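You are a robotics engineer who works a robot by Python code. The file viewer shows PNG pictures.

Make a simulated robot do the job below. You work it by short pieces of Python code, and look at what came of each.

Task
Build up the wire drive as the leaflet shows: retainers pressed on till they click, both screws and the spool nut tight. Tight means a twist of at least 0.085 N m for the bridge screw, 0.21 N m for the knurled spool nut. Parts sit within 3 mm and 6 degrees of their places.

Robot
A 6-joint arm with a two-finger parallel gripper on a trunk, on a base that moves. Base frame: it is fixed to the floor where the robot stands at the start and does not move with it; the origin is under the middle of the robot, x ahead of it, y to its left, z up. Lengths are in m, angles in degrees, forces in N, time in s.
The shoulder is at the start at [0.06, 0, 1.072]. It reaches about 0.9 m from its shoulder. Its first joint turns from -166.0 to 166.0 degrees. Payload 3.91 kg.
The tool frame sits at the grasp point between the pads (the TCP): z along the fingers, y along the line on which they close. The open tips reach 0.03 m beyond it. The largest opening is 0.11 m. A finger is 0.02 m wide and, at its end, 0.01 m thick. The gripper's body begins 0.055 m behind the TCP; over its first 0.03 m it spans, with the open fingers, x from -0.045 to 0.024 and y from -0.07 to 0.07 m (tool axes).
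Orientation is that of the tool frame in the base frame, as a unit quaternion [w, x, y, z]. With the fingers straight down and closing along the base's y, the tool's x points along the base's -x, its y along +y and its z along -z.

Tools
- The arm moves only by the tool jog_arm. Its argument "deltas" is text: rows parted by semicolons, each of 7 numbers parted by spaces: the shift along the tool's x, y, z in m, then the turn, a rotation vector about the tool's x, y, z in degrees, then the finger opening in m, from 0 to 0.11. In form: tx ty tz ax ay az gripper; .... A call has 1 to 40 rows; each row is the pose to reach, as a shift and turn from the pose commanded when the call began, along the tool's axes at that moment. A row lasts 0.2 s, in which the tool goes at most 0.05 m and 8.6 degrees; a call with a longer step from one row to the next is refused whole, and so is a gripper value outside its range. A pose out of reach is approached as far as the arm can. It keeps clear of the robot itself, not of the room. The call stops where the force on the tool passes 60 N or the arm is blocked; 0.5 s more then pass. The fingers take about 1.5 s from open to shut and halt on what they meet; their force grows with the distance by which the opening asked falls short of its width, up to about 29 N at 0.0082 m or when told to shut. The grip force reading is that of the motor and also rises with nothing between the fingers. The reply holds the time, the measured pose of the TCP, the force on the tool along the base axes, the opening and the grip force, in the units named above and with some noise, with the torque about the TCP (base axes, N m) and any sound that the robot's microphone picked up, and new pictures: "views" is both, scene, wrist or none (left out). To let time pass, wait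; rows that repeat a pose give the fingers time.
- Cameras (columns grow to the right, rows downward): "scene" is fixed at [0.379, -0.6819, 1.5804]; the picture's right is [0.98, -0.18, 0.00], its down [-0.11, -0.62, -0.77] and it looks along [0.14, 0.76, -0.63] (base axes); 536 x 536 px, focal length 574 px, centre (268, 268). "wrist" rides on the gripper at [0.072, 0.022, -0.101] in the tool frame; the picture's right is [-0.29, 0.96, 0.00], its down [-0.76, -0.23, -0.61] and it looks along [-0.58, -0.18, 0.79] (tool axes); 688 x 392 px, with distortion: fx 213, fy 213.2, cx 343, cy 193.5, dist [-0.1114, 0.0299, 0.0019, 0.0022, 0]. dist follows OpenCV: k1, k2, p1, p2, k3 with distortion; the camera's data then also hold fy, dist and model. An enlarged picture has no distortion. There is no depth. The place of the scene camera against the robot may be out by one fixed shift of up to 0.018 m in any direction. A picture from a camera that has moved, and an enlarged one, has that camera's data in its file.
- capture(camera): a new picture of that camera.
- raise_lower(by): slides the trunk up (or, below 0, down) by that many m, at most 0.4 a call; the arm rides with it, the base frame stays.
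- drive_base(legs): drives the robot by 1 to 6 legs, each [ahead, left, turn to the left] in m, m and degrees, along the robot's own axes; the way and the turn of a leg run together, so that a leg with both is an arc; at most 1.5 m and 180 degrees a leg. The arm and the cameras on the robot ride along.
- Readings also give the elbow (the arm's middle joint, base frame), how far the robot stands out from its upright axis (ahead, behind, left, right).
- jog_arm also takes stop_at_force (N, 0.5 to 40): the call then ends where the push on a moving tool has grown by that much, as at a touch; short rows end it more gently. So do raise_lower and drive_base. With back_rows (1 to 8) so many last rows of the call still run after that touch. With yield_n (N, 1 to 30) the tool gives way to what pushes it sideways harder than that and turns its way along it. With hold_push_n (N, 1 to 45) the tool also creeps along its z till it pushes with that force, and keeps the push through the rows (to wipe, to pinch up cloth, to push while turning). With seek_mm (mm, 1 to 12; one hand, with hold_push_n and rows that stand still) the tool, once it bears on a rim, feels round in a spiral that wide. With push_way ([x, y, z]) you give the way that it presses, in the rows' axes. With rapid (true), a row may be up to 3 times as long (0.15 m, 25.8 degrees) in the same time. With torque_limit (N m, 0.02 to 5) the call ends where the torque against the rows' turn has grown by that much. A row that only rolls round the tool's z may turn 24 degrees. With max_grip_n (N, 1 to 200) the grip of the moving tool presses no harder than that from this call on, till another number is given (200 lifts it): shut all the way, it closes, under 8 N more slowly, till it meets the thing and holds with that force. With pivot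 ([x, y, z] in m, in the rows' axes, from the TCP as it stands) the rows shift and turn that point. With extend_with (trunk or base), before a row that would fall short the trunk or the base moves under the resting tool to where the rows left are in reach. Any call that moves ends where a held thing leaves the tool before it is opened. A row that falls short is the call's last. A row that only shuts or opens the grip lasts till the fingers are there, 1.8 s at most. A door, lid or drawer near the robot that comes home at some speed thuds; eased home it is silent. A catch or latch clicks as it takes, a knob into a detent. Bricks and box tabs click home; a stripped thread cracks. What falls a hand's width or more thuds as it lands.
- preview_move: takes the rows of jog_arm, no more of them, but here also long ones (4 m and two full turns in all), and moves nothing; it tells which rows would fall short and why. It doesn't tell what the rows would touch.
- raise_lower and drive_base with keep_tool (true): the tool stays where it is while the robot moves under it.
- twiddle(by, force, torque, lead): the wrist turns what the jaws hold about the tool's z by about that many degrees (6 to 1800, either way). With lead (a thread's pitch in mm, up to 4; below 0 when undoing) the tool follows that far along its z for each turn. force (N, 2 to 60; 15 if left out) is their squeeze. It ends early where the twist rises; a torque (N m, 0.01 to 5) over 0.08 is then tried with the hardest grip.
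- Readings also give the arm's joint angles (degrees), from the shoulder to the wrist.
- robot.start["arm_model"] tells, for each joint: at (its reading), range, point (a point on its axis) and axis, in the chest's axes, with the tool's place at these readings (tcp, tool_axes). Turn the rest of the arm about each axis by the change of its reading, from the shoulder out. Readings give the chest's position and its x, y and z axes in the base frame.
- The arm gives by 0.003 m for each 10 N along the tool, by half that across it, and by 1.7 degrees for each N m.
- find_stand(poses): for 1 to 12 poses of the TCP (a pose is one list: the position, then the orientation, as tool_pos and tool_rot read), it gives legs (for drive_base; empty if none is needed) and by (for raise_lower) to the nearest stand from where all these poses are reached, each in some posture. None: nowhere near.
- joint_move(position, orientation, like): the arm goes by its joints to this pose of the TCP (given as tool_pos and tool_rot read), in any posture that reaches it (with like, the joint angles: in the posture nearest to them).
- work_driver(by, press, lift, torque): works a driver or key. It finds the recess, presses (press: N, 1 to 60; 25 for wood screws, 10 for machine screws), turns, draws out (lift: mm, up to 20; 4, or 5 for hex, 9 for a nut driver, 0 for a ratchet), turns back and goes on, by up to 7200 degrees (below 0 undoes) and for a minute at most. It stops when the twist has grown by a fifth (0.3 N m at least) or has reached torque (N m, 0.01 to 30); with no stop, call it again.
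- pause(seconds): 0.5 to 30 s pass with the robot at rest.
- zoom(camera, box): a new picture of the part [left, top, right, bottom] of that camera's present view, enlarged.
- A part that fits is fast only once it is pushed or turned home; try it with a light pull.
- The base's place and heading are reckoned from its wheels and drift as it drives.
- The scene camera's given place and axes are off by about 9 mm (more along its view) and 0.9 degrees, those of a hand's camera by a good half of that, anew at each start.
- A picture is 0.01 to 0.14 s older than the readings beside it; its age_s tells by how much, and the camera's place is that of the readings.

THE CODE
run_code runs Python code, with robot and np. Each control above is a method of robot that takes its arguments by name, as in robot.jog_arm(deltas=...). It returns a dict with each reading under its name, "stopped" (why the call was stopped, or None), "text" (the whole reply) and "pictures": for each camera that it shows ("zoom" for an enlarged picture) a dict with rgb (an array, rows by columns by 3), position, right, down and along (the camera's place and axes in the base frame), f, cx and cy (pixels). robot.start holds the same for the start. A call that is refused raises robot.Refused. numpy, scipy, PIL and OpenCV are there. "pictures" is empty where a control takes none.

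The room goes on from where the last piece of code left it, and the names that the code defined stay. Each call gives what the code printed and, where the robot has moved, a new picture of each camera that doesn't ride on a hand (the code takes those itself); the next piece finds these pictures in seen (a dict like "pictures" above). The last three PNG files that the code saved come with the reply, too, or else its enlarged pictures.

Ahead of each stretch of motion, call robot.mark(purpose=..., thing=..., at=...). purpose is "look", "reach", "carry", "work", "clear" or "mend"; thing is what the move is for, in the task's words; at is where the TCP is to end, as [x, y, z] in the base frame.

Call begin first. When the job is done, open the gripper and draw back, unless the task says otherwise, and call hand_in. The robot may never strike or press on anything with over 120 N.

Request:
begin()

```text
The code runs in /workdir/runs/start0.
clock: 0.0
tool_pos: [0.308, -0.3217, 1.1431]
tool_rot: [0.0, 0.0, 1.0, 0.001]
contact_force: [-0.8, 0.0, -0.2]
wrist_torque: [-0.03, -0.03, 0.02]
grip_width: 0.1102
grasp_force: 0.0
joint angles: [52.3, 17.2, 0.0, 81.5, 0.0, 81.3, -52.3]
elbow: [0.1055, -0.0577, 1.4284]
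trunk travel left (down, up): [-0.512, 0.078]
robot x, y, heading: [-0.0006, 0.0006, 0.2]
stands out: [0.363, 0.296, 0.296, 0.392]
chest position: [0.0006, 0.0005, 1.0716]
chest axes: [[1.0, 0.0, -0.0002], [0.0, 1.0, 0.0002], [0.0002, -0.0002, 1.0]]
at 0 s; pictures: scene
```

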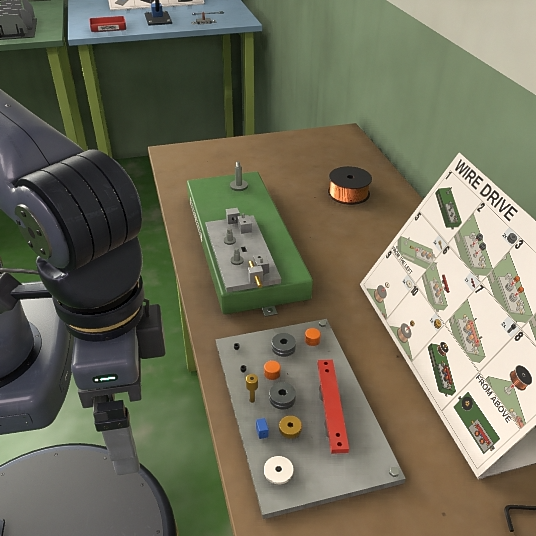

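```python
import numpy as np
from PIL import Image
print(robot.start.keys())
print(robot.start['text'])
print(robot.start['arm_model'])
def z(cam,box,name):
    r=robot.zoom(camera=cam,box=box)
    p=r['pictures']['zoom']
    Image.fromarray(p['rgb']).save(name)
    print(name,p['rgb'].shape,{k:v for k,v in p.items() if k!='rgb'})
    return p
a=z('scene',[356,145,536,325],'a.png')
b=z('scene',[356,300,536,480],'b.png')
c=z('scene',[205,310,415,520],'c.png')
```

```text
dict_keys(['stopped', 'text', 'clock', 'tool_pos', 'tool_rot', 'contact_force', 'wrist_torque', 'grip_width', 'grasp_force', 'joint angles', 'elbow', 'trunk travel left (down, up)', 'robot x, y, heading', 'stands out', 'chest position', 'chest axes', 'pictures', 'arm_model'])
clock: 0.0
tool_pos: [0.308, -0.3217, 1.1431]
tool_rot: [0.0, 0.0, 1.0, 0.001]
contact_force: [-0.8, 0.0, -0.2]
wrist_torque: [-0.03, -0.03, 0.02]
grip_width: 0.1102
grasp_force: 0.0
joint angles: [52.3, 17.2, 0.0, 81.5, 0.0, 81.3, -52.3]
elbow: [0.1055, -0.0577, 1.4284]
trunk travel left (down, up): [-0.512, 0.078]
robot x, y, heading: [-0.0006, 0.0006, 0.2]
stands out: [0.363, 0.296, 0.296, 0.392]
chest position: [0.0006, 0.0005, 1.0716]
chest axes: [[1.0, 0.0, -0.0002], [0.0, 1.0, 0.0002], [0.0002, -0.0002, 1.0]]
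{'at': [52.33, 17.19, 0.0, 81.54, 0.0, 81.26, -52.33], 'range': [[-164.0, 164.0], [-84.0, 118.0], [0.0, 0.0], [2.0, 152.0], [-164.0, 164.0], [-115.0, 115.0], [-172.0, 172.0]], 'point': [[0.0598, 0.0002, -0.1655], [0.0598, 0.0002, 0.0002], [0.0795, -0.0253, 0.1045], [0.1079, -0.0622, 0.3568], [0.1701, -0.1427, 0.3108], [0.3081, -0.3215, 0.2762], [0.3081, -0.3215, 0.2062]], 'axis': [[0.0002, -0.0002, -1.0], [0.7916, 0.6111, 0.0], [0.0, 0.0, 0.0], [0.7916, 0.6111, 0.0], [0.604, -0.7824, -0.1516], [0.7916, 0.6111, 0.0], [0.0002, -0.0003, -1.0]], 'slides': [False, False, False, False, False, False, False], 'tcp': [0.3082, -0.3216, 0.0712], 'tool_axes': [[-1.0, 0.0, -0.0002], [0.0, 1.0, -0.0003], [0.0002, -0.0003, -1.0]]}
a.png (536, 536, 3) {'position': array([ 0.379 , -0.6819,  1.5804]), 'right': array([ 0.9842, -0.1772,  0.    ]), 'down': array([-0.1121, -0.6229, -0.7742]), 'along': array([ 0.1372,  0.762 , -0.6329]), 'f': 1710.9, 'cx': -262.0, 'cy': 366.3, 'age_s': 0.116}
b.png (536, 536, 3) {'position': array([ 0.379 , -0.6819,  1.5804]), 'right': array([ 0.9842, -0.1772,  0.    ]), 'down': array([-0.1121, -0.6229, -0.7742]), 'along': array([ 0.1372,  0.762 , -0.6329]), 'f': 1710.9, 'cx': -262.0, 'cy': -95.3, 'age_s': 0.116}
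c.png (536, 536, 3) {'position': array([ 0.379 , -0.6819,  1.5804]), 'right': array([ 0.9842, -0.1772,  0.    ]), 'down': array([-0.1121, -0.6229, -0.7742]), 'along': array([ 0.1372,  0.762 , -0.6329]), 'f': 1466.5, 'cx': 160.8, 'cy': -107.2, 'age_s': 0.116}
at 0 s; pictures: a.png, b.png, c.png
```

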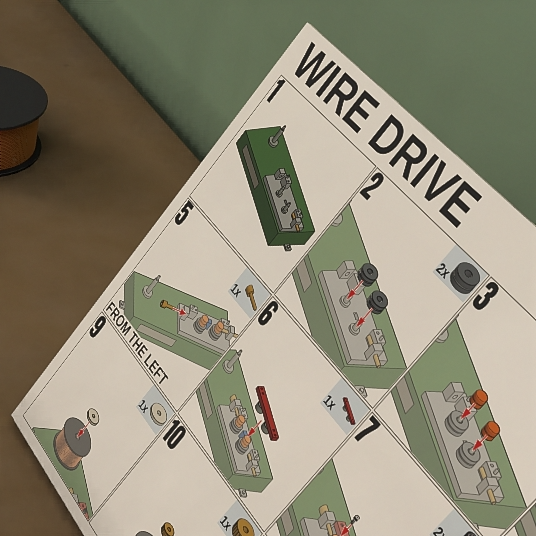

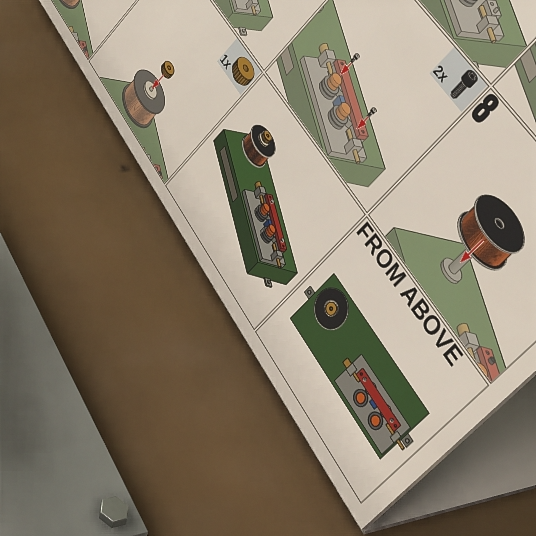

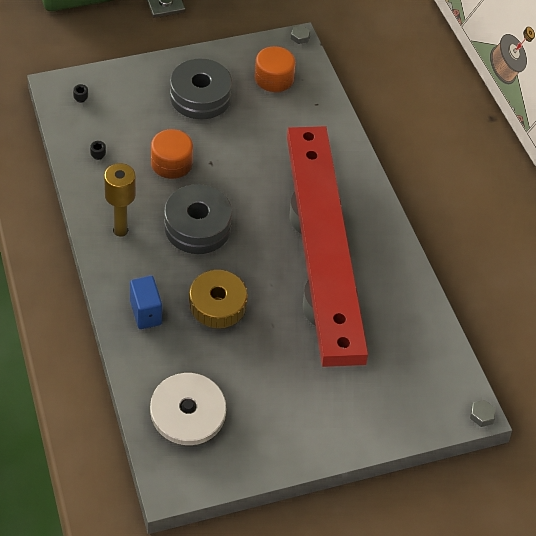

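```python
r=robot.capture(camera='wrist')
p=r['pictures']['wrist'];print({k:v for k,v in p.items() if k!='rgb'})
Image.fromarray(p['rgb']).resize((1376,784),Image.LANCZOS).save('w.png')
a=z('scene',[195,195,305,305],'a.png')
b=z('scene',[446,446,536,536],'b.png')
```

```text
{'position': array([ 0.237 , -0.2997,  1.2449]), 'right': array([ 2.885e-01,  9.575e-01, -8.000e-04]), 'down': array([ 0.7611, -0.2289,  0.6069]), 'along': array([ 0.581 , -0.1756, -0.7948]), 'f': 213.0, 'cx': 343.0, 'cy': 193.5, 'fy': 213.2, 'dist': array([-0.1114,  0.0299,  0.0019,  0.0022,  0.    ]), 'model': 'radial', 'age_s': 0.04}
a.png (536, 536, 3) {'position': array([ 0.379 , -0.6819,  1.5804]), 'right': array([ 0.9842, -0.1772,  0.    ]), 'down': array([-0.1121, -0.6229, -0.7742]), 'along': array([ 0.1372,  0.762 , -0.6329]), 'f': 2799.6, 'cx': 355.7, 'cy': 355.7, 'age_s': 0.116}
b.png (536, 536, 3) {'position': array([ 0.379 , -0.6819,  1.5804]), 'right': array([ 0.9842, -0.1772,  0.    ]), 'down': array([-0.1121, -0.6229, -0.7742]), 'along': array([ 0.1372,  0.762 , -0.6329]), 'f': 3421.8, 'cx': -1060.1, 'cy': -1060.1, 'age_s': 0.116}
at 0 s; pictures: w.png, a.png, b.png
```

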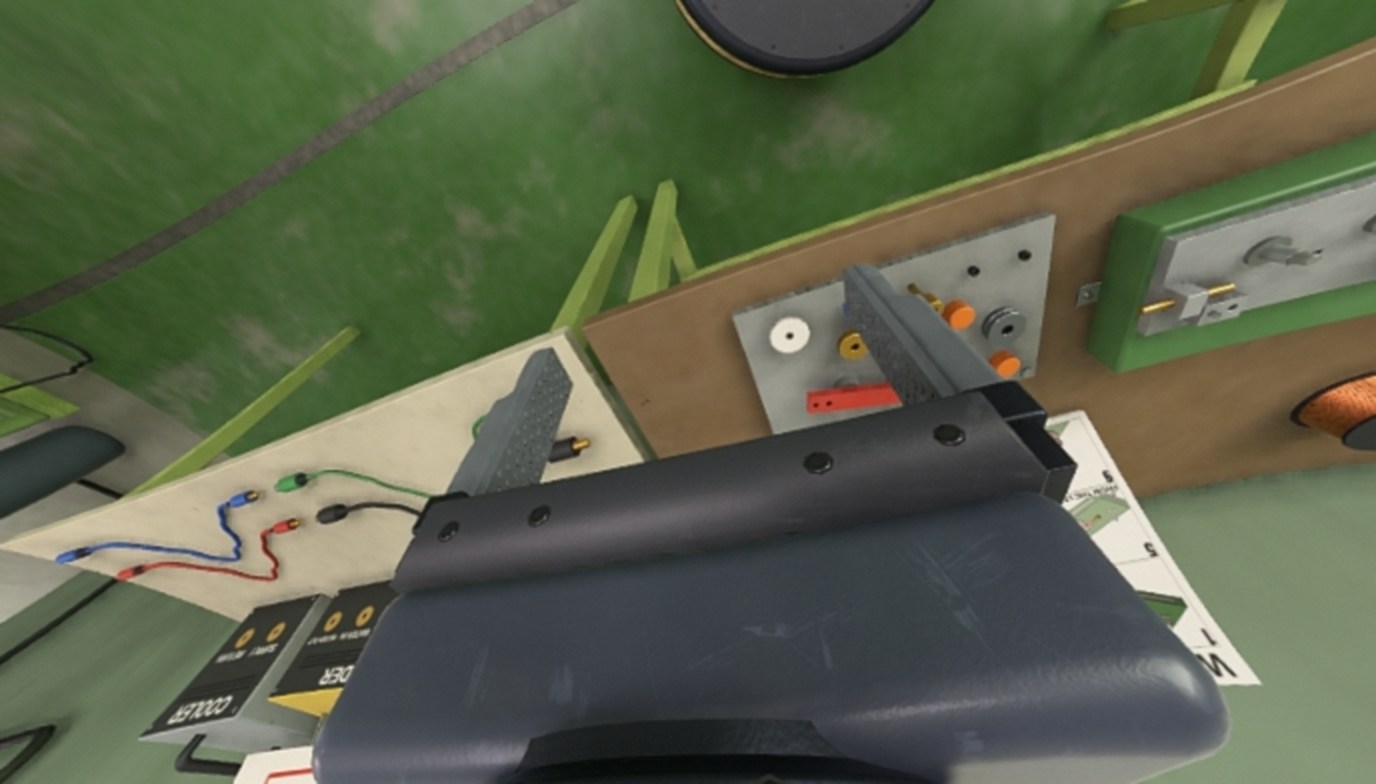

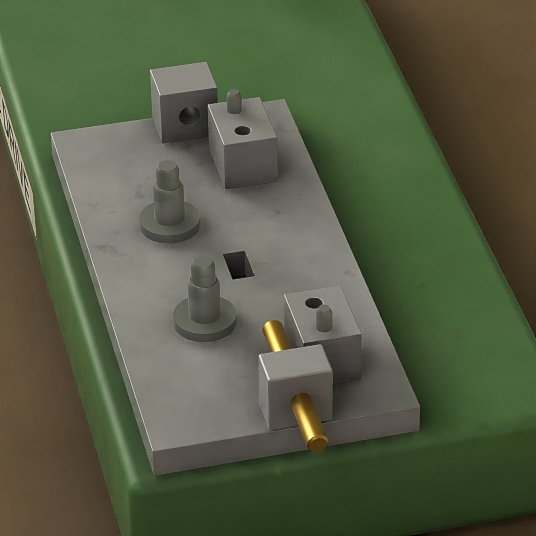

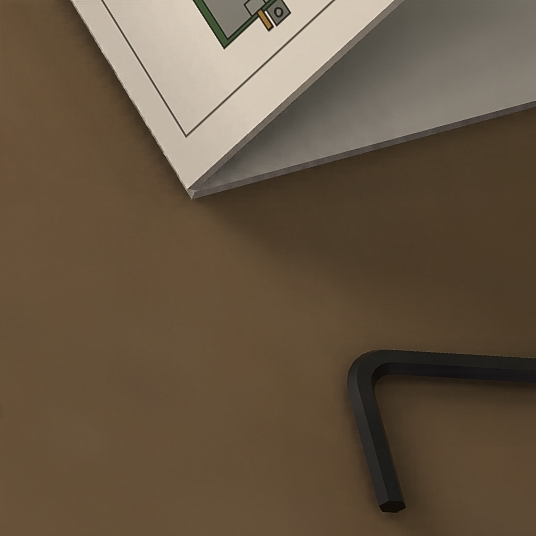

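```python
import cv2, time
def mosaic(x0,y0,nx,ny,s=88):
    k=536/s
    M=np.zeros((536*ny,536*nx,3),np.uint8)
    for i in range(nx):
        for j in range(ny):
            p=robot.zoom(camera='scene',box=[x0+i*s,y0+j*s,x0+(i+1)*s,y0+(j+1)*s])['pictures']['zoom']
            M[j*536:(j+1)*536,i*536:(i+1)*536]=p['rgb']
            if i==0 and j==0: cam=dict(p)
    cam['rgb']=M
    return cam
t=time.time()
M0=mosaic(184,96,4,5)
print(time.time()-t,{k:v for k,v in M0.items() if k!='rgb'})
k=536/88
def s2m(u,v): return ((u-184)*k,(v-96)*k)
cv2.imwrite('M0.jpg',M0['rgb'][:,:,::-1],[1,97])
Image.fromarray(M0['rgb'][300:1500,1000:]).save('a.png')
Image.fromarray(M0['rgb'][1200:2400,1000:]).save('b.png')
```

```text
10.51720666885376 {'position': array([ 0.379 , -0.6819,  1.5804]), 'right': array([ 0.9842, -0.1772,  0.    ]), 'down': array([-0.1121, -0.6229, -0.7742]), 'along': array([ 0.1372,  0.762 , -0.6329]), 'f': 3499.5, 'cx': 511.6, 'cy': 1047.6, 'age_s': 0.116}
at 0 s; pictures: a.png, b.png
```

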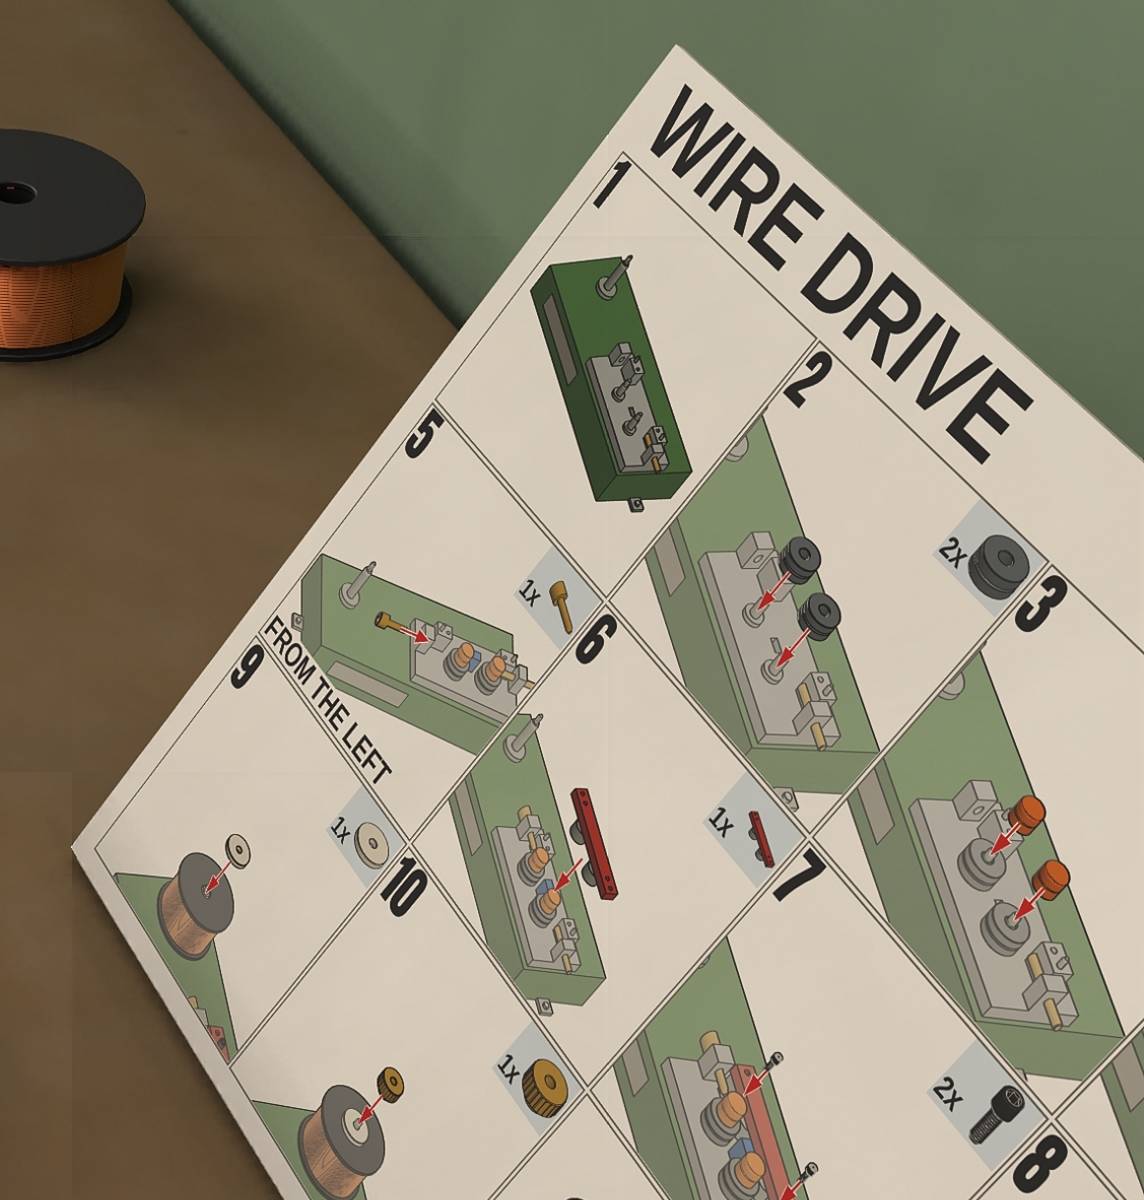

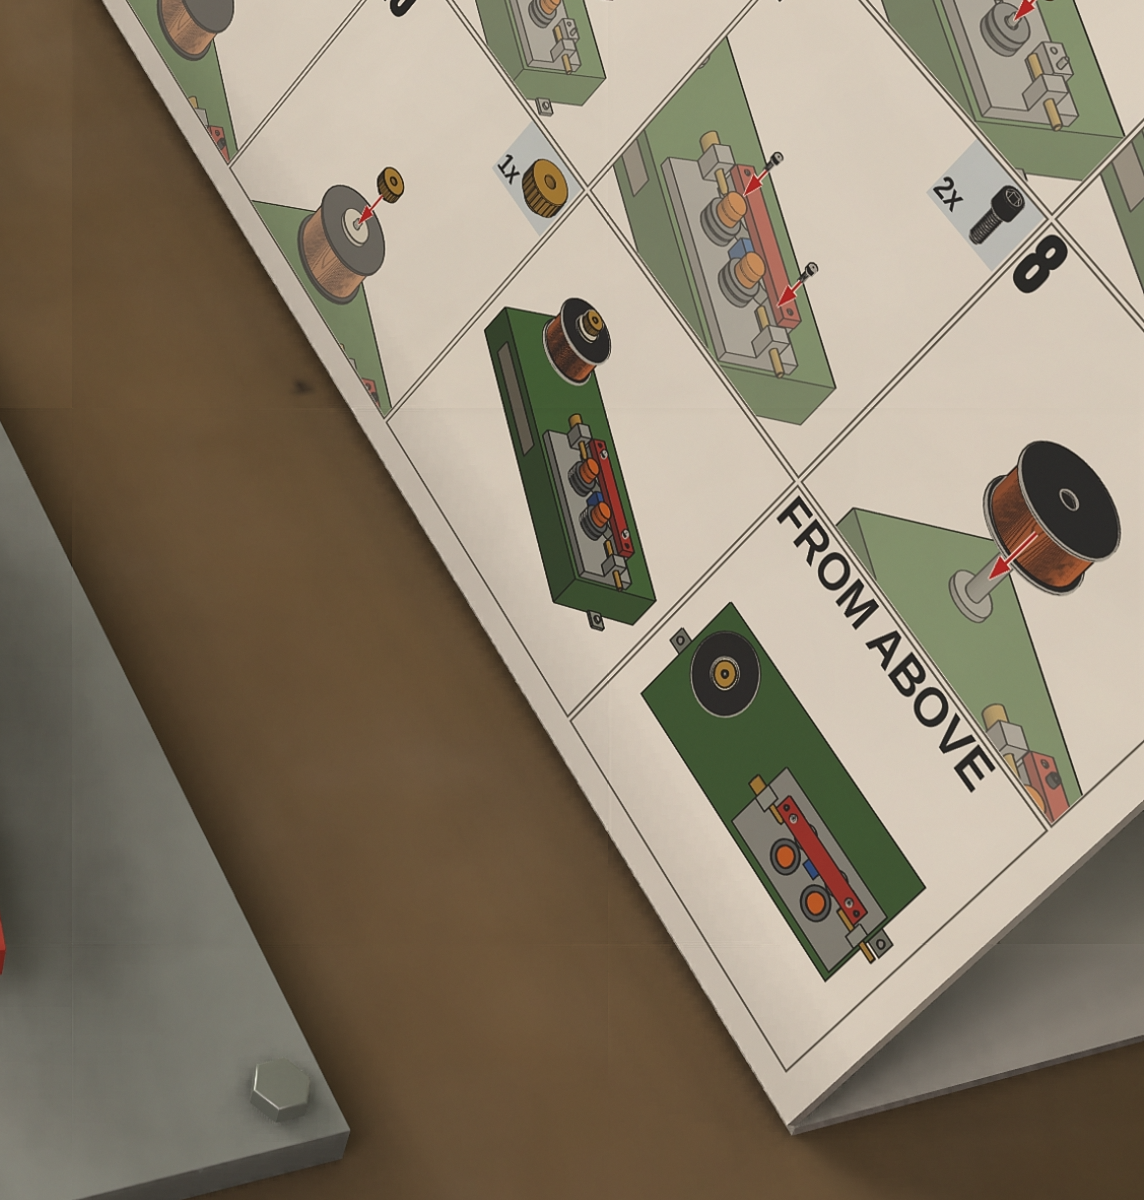

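```python
src=np.float32([[1623,453],[1095,1151],[1786,2270],[2047,2028],[1818,642],[2050,865],[1437,702]])
W=600;Hh=520
dst=np.float32([[0,0],[0,3*Hh],[4*W,3*Hh],[4*W,2*Hh],[W,0],[2*W,0],[0,Hh]])
H,_=cv2.findHomography(src,dst)
L=cv2.warpPerspective(M0['rgb'],H,(4*W,3*Hh),flags=cv2.INTER_CUBIC)
Image.fromarray(L[:,:1200]).save('a.png')
Image.fromarray(L[:,1200:]).save('b.png')
Image.fromarray(M0['rgb'][1330:2600,150:1400]).save('c.png')
```

```text
at 0 s; pictures: a.png, b.png, c.png
```

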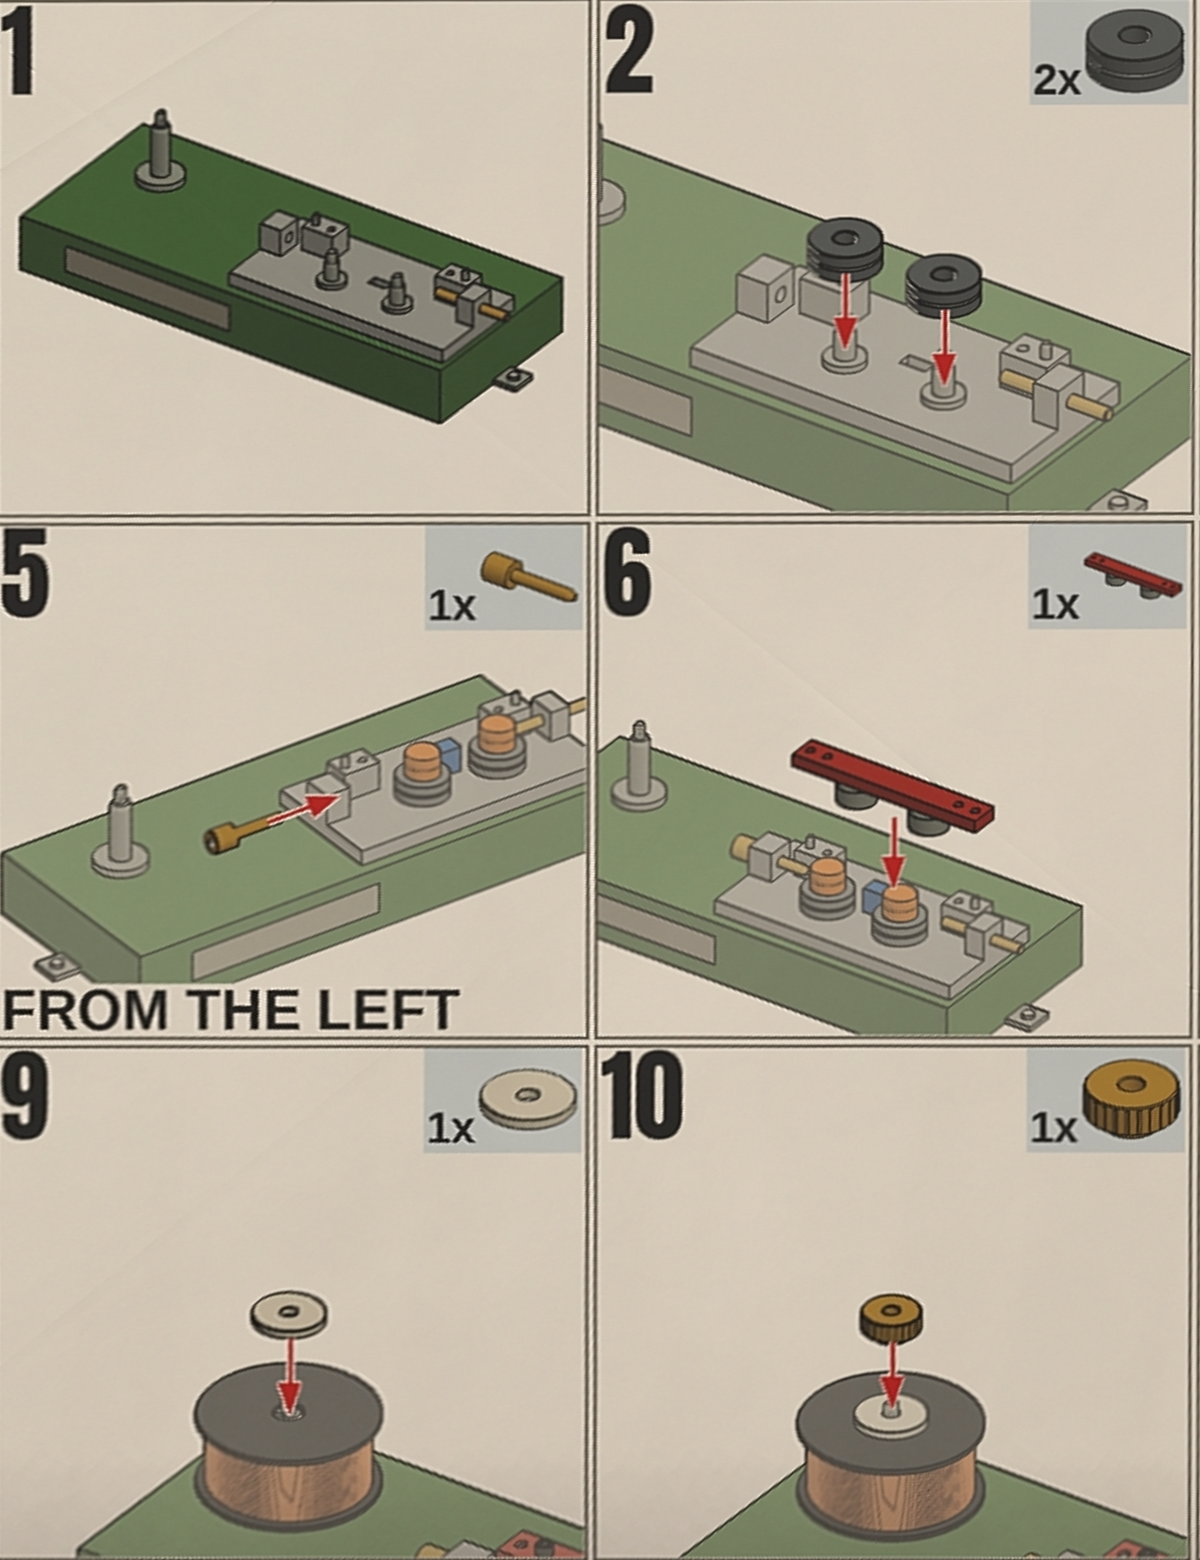

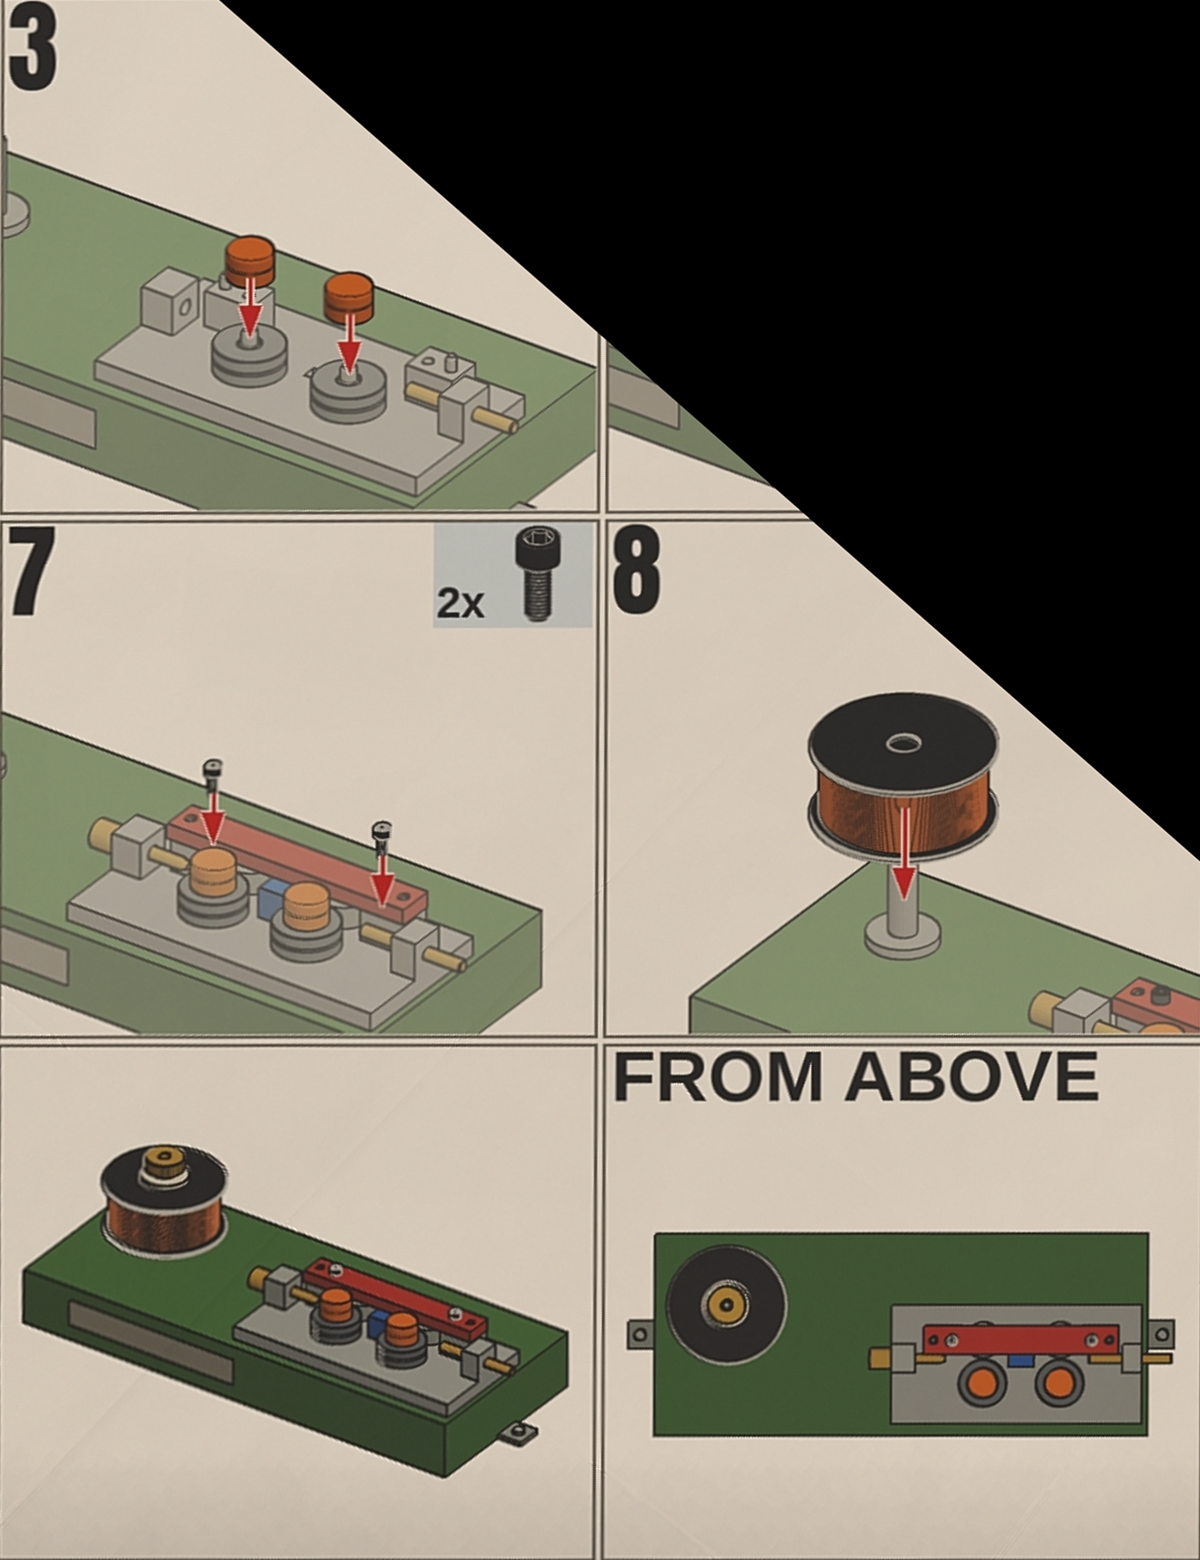

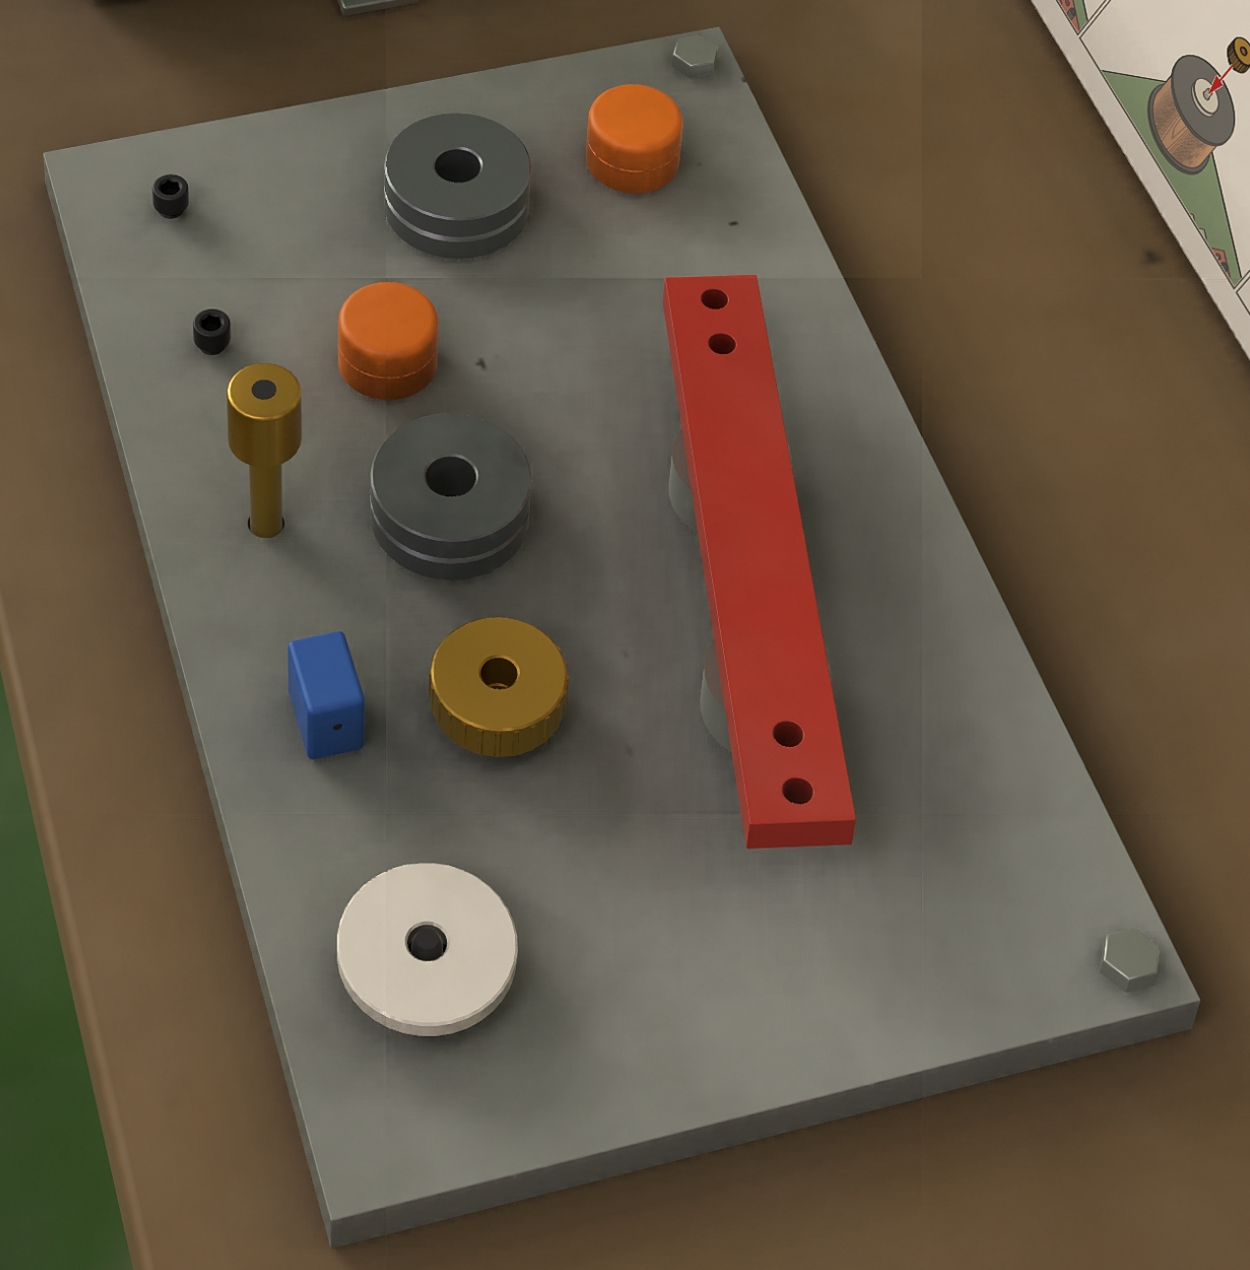

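```python
from scipy.spatial.transform import Rotation as Rot, Slerp
def q2R(q): return Rot.from_quat([q[1],q[2],q[3],q[0]]).as_matrix()
def R2q(R):
    q=Rot.from_matrix(R).as_quat(); return [float(q[3]),float(q[0]),float(q[1]),float(q[2])]
np.set_printoptions(precision=4,suppress=True,linewidth=160)
PICS={}
LAST=dict(robot.start)
def Z(cam,box,key,save=None,scale=1):
    r=robot.zoom(camera=cam,box=[int(b) for b in box])
    p=dict(r['pictures']['zoom']); p['cam']=cam
    p['tp']=np.array(r.get('tool_pos',LAST['tool_pos'])); p['tq']=np.array(r.get('tool_rot',LAST['tool_rot']))
    PICS[key]=p
    if save:
        im=Image.fromarray(p['rgb'])
        if scale!=1: im=im.resize((int(im.width*scale),int(im.height*scale)),Image.BICUBIC)
        im.save(save)
    return p
r=robot.zoom(camera='wrist',box=[360,90,540,220]);print(r.keys(), r['text'])
p=Z('wrist',[360,90,540,220],'w0a','a.png',2);print(p['rgb'].shape,{k:v for k,v in p.items() if k!='rgb'})
p=Z('wrist',[530,60,688,220],'w0b','b.png',2);print(p['rgb'].shape,{k:v for k,v in p.items() if k!='rgb'})
Image.fromarray(M0['rgb'][330:1400,0:1200]).save('c.png')
```

```text
dict_keys(['stopped', 'text', '2.72 times; it has an f, cx and cy of its own', 'pictures']) 2.72 times; it has an f, cx and cy of its own
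(389, 688, 3) {'position': array([ 0.237 , -0.2997,  1.2449]), 'right': array([ 0.2885,  0.9575, -0.0008]), 'down': array([ 0.7611, -0.2289,  0.6069]), 'along': array([ 0.581 , -0.1756, -0.7948]), 'f': 579.7, 'cx': 26.1, 'cy': 311.6, 'age_s': 0.04, 'cam': 'wrist', 'tp': array([ 0.308 , -0.3217,  1.1431]), 'tq': array([0.   , 0.   , 1.   , 0.001])}
(389, 688, 3) {'position': array([ 0.237 , -0.2997,  1.2449]), 'right': array([ 0.2885,  0.9575, -0.0008]), 'down': array([ 0.7611, -0.2289,  0.6069]), 'along': array([ 0.581 , -0.1756, -0.7948]), 'f': 468.3, 'cx': -174.3, 'cy': 325.8, 'age_s': 0.04, 'cam': 'wrist', 'tp': array([ 0.308 , -0.3217,  1.1431]), 'tq': array([0.   , 0.   , 1.   , 0.001])}
at 0 s; pictures: a.png, b.png, c.png
```

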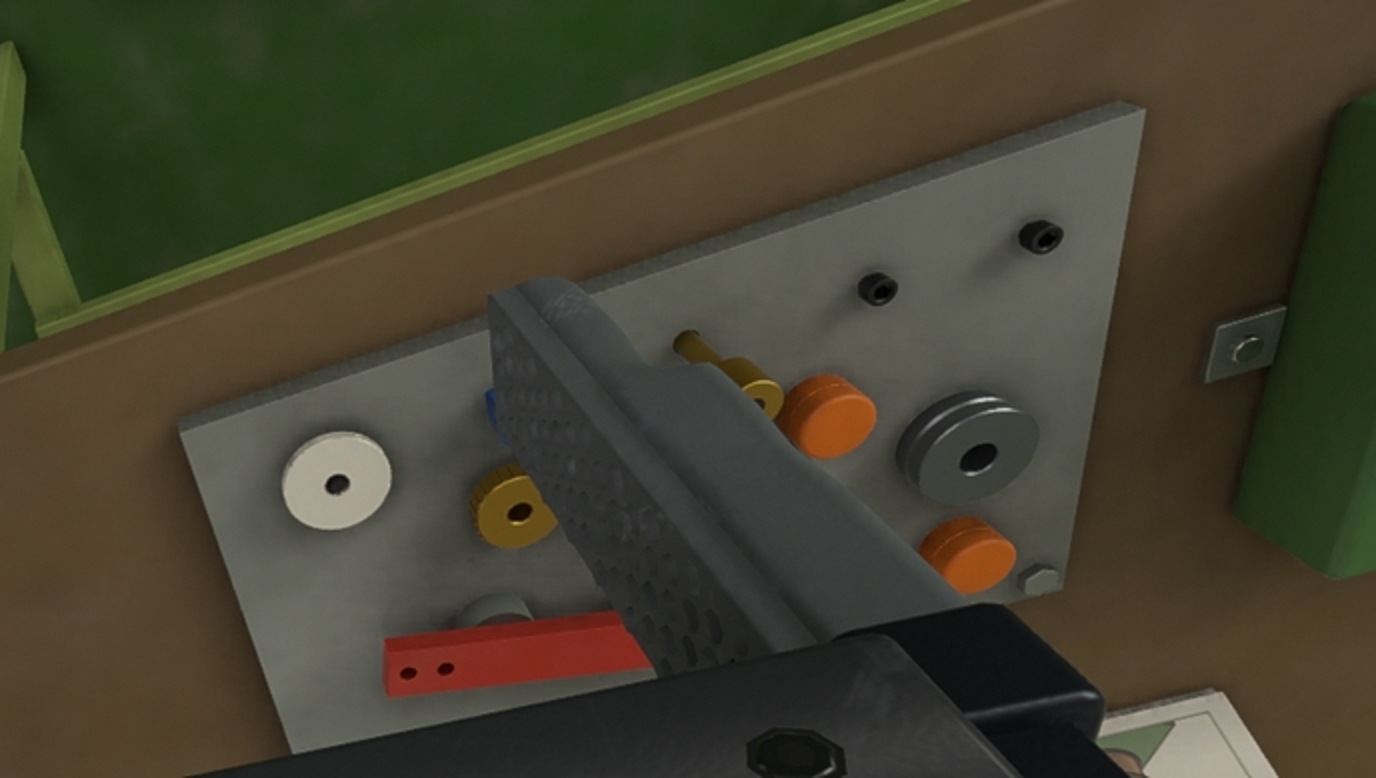

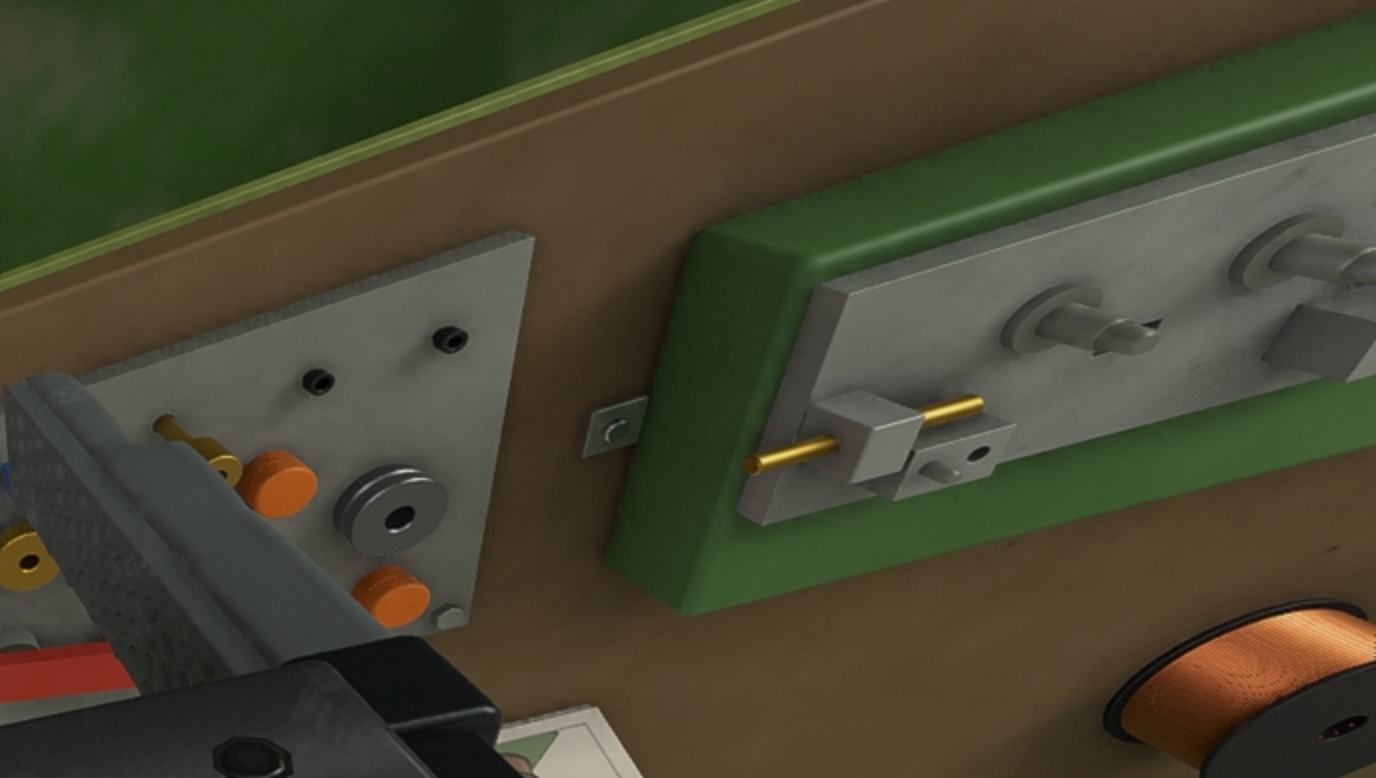

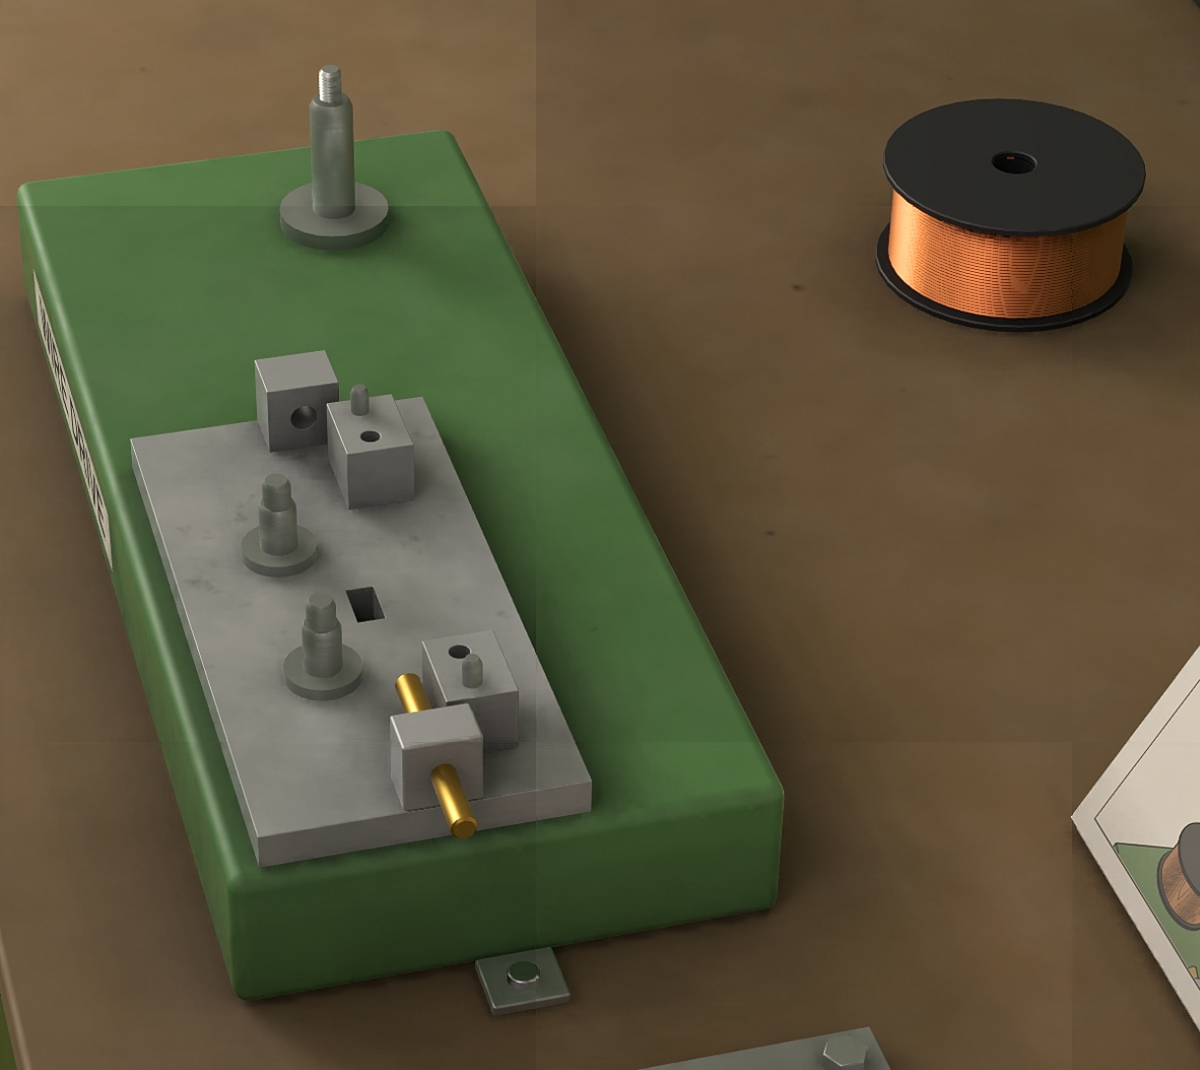

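```python
from scipy.optimize import least_squares
M0['cam']='scene'; PICS['M0']=M0
OBS=[]  # (pic, name, u, v, sigma)
def add(pic,d,off=(0,0),s=1,sig=1.0):
    for n,(u,v) in d.items(): OBS.append((pic,n,off[0]+(u+.5)/s,off[1]+(v+.5)/s,sig))
add('M0',dict(tFL=(44,153),tFR=(720,27),tNL=(331,1221),tNR=(1199,999),s1=(171,187),s2=(212,323),roll1=(458,165),roll2=(451,476),ret1=(635,119),ret2=(388,320),tube=(264,389),nut=(499,673),wash=(427,941),bh1=(714,298),bh2=(721,343),bh3=(788,734),bh4=(797,790),boltF=(696,50),boltN=(1131,953)),(150,1330),1,1.5)
add('M0',dict(pNL=(257,838),pNR=(591,779),pFL=(131,438),pFR=(423,397),holeN=(459,651),holeF=(370,436),shN=(320,600),shF=(276,481),spool=(1014,162),outl=(463,828),tab=(523,971),spin=(330,69),pinN=(472,658),pinF=(359,388),inl=(303,417)),(0,330),1,1.5)
add('w0a',dict(tFL=(1145,110),tFR=(1063,588),tNL=(180,432),s1=(1047,239),s2=(882,292),roll1=(979,457),ret1=(975,562),ret2=(835,424),nut=(520,512),wash=(338,484),bh4=(408,673),bh3=(446,669),boltF=(1040,581),tube=(759,403)),s=2,sig=.7)
add('w0b',dict(pNL=(849,293),pNR=(764,525),holeN=(978,454),shN=(1143,340),spool=(1345,728),outl=(751,466),tab=(617,431)),s=2,sig=.7)
CAL=np.zeros(12)
def campose(p,cal=None):
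    cal=CAL if cal is None else cal
    Rc=np.array([p['right'],p['down'],p['along']]).T
    u,_,vt=np.linalg.svd(Rc);Rc=u@vt
    c=cal[:6] if p['cam']=='scene' else cal[6:12]
    return np.array(p['position'])+Rc@c[:3], Rc@Rot.from_rotvec(c[3:]).as_matrix()
def proj(p,X,cal=None):
    if isinstance(p,str): p=PICS[p]
    C,Rc=campose(p,cal); x=(np.array(X)-C)@Rc
    return np.stack([p['cx']+p['f']*x[...,0]/x[...,2],p['cy']+p['f']*x[...,1]/x[...,2]],-1)
def ray(p,u,v):
    if isinstance(p,str): p=PICS[p]
    C,Rc=campose(p); d=Rc@np.array([(u-p['cx'])/p['f'],(v-p['cy'])/p['f'],1]); return C,d/np.linalg.norm(d)
def onz(p,u,v,zz,ax=2):
    C,d=ray(p,u,v); return C+d*(zz-C[ax])/d[ax]
def tri(rs):
    A=np.zeros((3,3));b=np.zeros(3)
    for C,d in rs:
        Pm=np.eye(3)-np.outer(d,d);A+=Pm;b+=Pm@C
    return np.linalg.solve(A,b)
LEVEL=[['tFL','tFR','tNL','tNR'],['pNL','pNR','pFL','pFR'],['s1','s2'],['roll1','roll2'],['ret1','ret2'],['bh1','bh2','bh3','bh4'],['holeN','holeF'],['shN','shF'],['pinN','pinF']]
TOOLOBS=[] # (pic, point in tool frame, u,v,sig)
KNOWN=[] # (name, axis, value, sig)
P={}
def BA(verbose=True):
    global CAL
    names=sorted({o[1] for o in OBS}); ix={n:i for i,n in enumerate(names)}
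    X0=[]
    for n in names:
        rs=[ray(o[0],o[2],o[3]) for o in OBS if o[1]==n]
        if len({tuple(np.round(r[0],3)) for r in rs})>1: X0.append(tri(rs))
        else: C,d=rs[0];X0.append(C+d*(0.92-C[2])/d[2])
    X0=np.array(X0)
    pics=sorted({o[0] for o in OBS})
    grp={k:([ix[o[1]] for o in OBS if o[0]==k],np.array([o[2:5] for o in OBS if o[0]==k])) for k in pics}
    def res(x):
        cal=x[:12];X=x[12:].reshape(-1,3)
        r=[cal[:3]/0.012,cal[3:6]/0.012,cal[6:9]/0.004,cal[9:]/0.007]
        for k in pics:
            i,uv=grp[k]; r.append(((proj(k,X[i],cal)-uv[:,:2])/uv[:,2:]).ravel())
        for g in LEVEL:
            zz=np.array([X[ix[n],2] for n in g if n in ix])
            if len(zz): r.append((zz-zz.mean())/0.0001)
        for k,pt,u,v,s in TOOLOBS:
            p=PICS[k]; r.append((proj(p,p['tp']+q2R(p['tq'])@np.array(pt),cal)-[u,v])/s)
        r.append(np.array([(X[ix[n],a]-v)/s for n,a,v,s in KNOWN]))
        r.append(((X-X0)/1.0).ravel())
        return np.concatenate(r)
    s=least_squares(res,np.r_[CAL,X0.ravel()],loss='soft_l1',f_scale=2,x_scale=0.001)
    CAL=s.x[:12]; X=s.x[12:].reshape(-1,3)
    cov=np.linalg.pinv(s.jac.T@s.jac); sd=np.sqrt(np.diag(cov))
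    for n in names: P[n]=X[ix[n]]
    print('cal',CAL,'\nsd',sd[:12],'cost',s.cost)
    if verbose:
        for n in names:
            e=[(o[0],np.round(np.linalg.norm(proj(o[0],P[n])-o[2:4]),1)) for o in OBS if o[1]==n]
            print(n,P[n],(sd[12+3*ix[n]:15+3*ix[n]]*1000).round(1),' '.join(f'{a}:{b}' for a,b in e))
BA()
```

```text
cal [ 0.008   0.0076  0.0032 -0.0002  0.0079 -0.0014  0.0001 -0.0002 -0.0012  0.0006 -0.0016 -0.0024] 
sd [0.0073 0.0053 0.0114 0.0052 0.0065 0.0058 0.0039 0.0039 0.0039 0.0052 0.0052 0.0053] cost 5.9723961435283295
bh1 [ 0.5932 -0.1007  0.8755] [ 9.6  7.9 10.8] M0:0.0
bh2 [ 0.591  -0.1159  0.8755] [ 9.5  7.5 10.8] M0:0.0
bh3 [ 0.5757 -0.2326  0.8755] [ 9.1  5.5 10.8] M0:0.5 w0a:0.3
bh4 [ 0.5735 -0.2476  0.8755] [ 9.1  5.3 10.8] M0:0.1 w0a:0.1
boltF [0.6196 0.0119 0.8519] [10.4 10.3 11.4] M0:0.4 w0a:0.2
boltN [ 0.619  -0.3245  0.9189] [297.5 461.8 835.6] M0:0.0
holeF [0.5167 0.2475 0.9208] [ 8.7 15.9  9.8] M0:0.0
holeN [0.5259 0.1307 0.9208] [ 8.6 13.   9.8] M0:0.1 w0b:0.0
inl [0.4981 0.274  0.9127] [ 95.7 820.3 564. ] M0:0.0
nut [ 0.5154 -0.1957  0.863 ] [ 7.9  5.9 11. ] M0:0.2 w0a:0.1
outl [0.515  0.0615 0.9115] [ 8.2 11.2 10. ] M0:0.6 w0b:0.3
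pFL [0.4418 0.293  0.898 ] [ 7.5 17.1 10.3] M0:0.0
pFR [0.5427 0.3002 0.898 ] [ 9.4 17.4 10.3] M0:0.0
pNL [0.4576 0.0831 0.898 ] [ 7.1 11.8 10.3] M0:1.0 w0b:0.3
pNR [0.5591 0.0919 0.898 ] [ 9.2 12.1 10.3] M0:0.5 w0b:0.4
pinF [0.5189 0.287  0.9132] [ 83.6 611.6 414.6] M0:0.0
pinN [0.5308 0.1362 0.9132] [ 91.1 516.8 414.6] M0:0.0
ret1 [ 0.5919 -0.023   0.863 ] [ 9.7  9.4 11.1] M0:1.8 w0a:1.0
ret2 [ 0.5098 -0.0828  0.863 ] [ 7.9  8.  11.1] M0:1.3 w0a:0.6
roll1 [ 0.5397 -0.0304  0.8627] [ 8.6  9.2 11.1] M0:0.4 w0a:0.2
roll2 [ 0.516  -0.1356  0.8627] [ 8.   7.  11.1] M0:0.0
s1 [ 0.4609 -0.0178  0.8553] [ 7.1  9.4 11.2] M0:0.2 w0a:0.1
s2 [ 0.4649 -0.0686  0.8553] [ 7.1  8.3 11.2] M0:0.2 w0a:0.1
shF [0.4826 0.2217 0.9251] [ 8.  15.2  9.7] M0:0.0
shN [0.4876 0.1567 0.9251] [ 7.9 13.6  9.7] M0:1.7 w0b:0.5
spin [0.5408 0.5074 0.9121] [112.8 869.4 481.2] M0:0.0
spool [0.798  0.4431 0.8825] [15.5 21.6 11.1] M0:0.5 w0b:0.1
tFL [0.4283 0.0096 0.8468] [ 6.5 10.1 11.4] M0:0.5 w0a:0.3
tFR [0.6308 0.0254 0.8468] [10.7 10.7 11.4] M0:0.9 w0a:0.4
tNL [ 0.4532 -0.3144  0.8468] [ 6.6  4.5 11.4] M0:0.2 w0a:0.2
tNR [ 0.6559 -0.2983  0.8468] [11.   5.  11.4] M0:0.0
tab [0.5349 0.0706 0.8429] [ 8.7 11.7 11.6] M0:0.3 w0b:0.1
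tube [ 0.4698 -0.1272  0.8967] [ 7.   7.  10.3] M0:0.7 w0a:0.4
wash [ 0.4847 -0.2609  0.8603] [ 7.2  5.  11.1] M0:0.1 w0a:0.0
at 0 s; pictures: none, as the robot has not moved
```

```python
G0=mosaic(48,300,2,2); G0['cam']='scene';G0['tp']=np.array(LAST['tool_pos']);G0['tq']=np.array(LAST['tool_rot']);PICS['G0']=G0
Image.fromarray(G0['rgb']).save('a.png')
p=Z('wrist',[200,165,300,260],'w0c','b.png',2)
p=Z('wrist',[410,120,510,215],'w0d','c.png',2)
S=dict(robot.start['pictures']['scene']);S['cam']='scene';PICS['S']=S
for uv in [(148,147),(357,124),(234,535),(190,335),(420,199),(360,285),(478,477),(506,506),(511,531)]:
    print(uv,onz('S',*uv,0.838))
print(onz('S',190,370,0))
```

```text
(148, 147) [0.3286 0.7633 0.838 ]
(357, 124) [0.9314 0.8038 0.838 ]
(234, 535) [ 0.4125 -0.3295  0.838 ]
(190, 335) [0.3849 0.037  0.838 ]
(420, 199) [0.9571 0.3879 0.838 ]
(360, 285) [0.7218 0.1136 0.838 ]
(478, 477) [ 0.76   -0.3097  0.838 ]
(506, 506) [ 0.7774 -0.3562  0.838 ]
(511, 531) [ 0.7669 -0.3889  0.838 ]
[0.3697 0.6894 0.    ]
at 0 s; pictures: a.png, b.png, c.png
```

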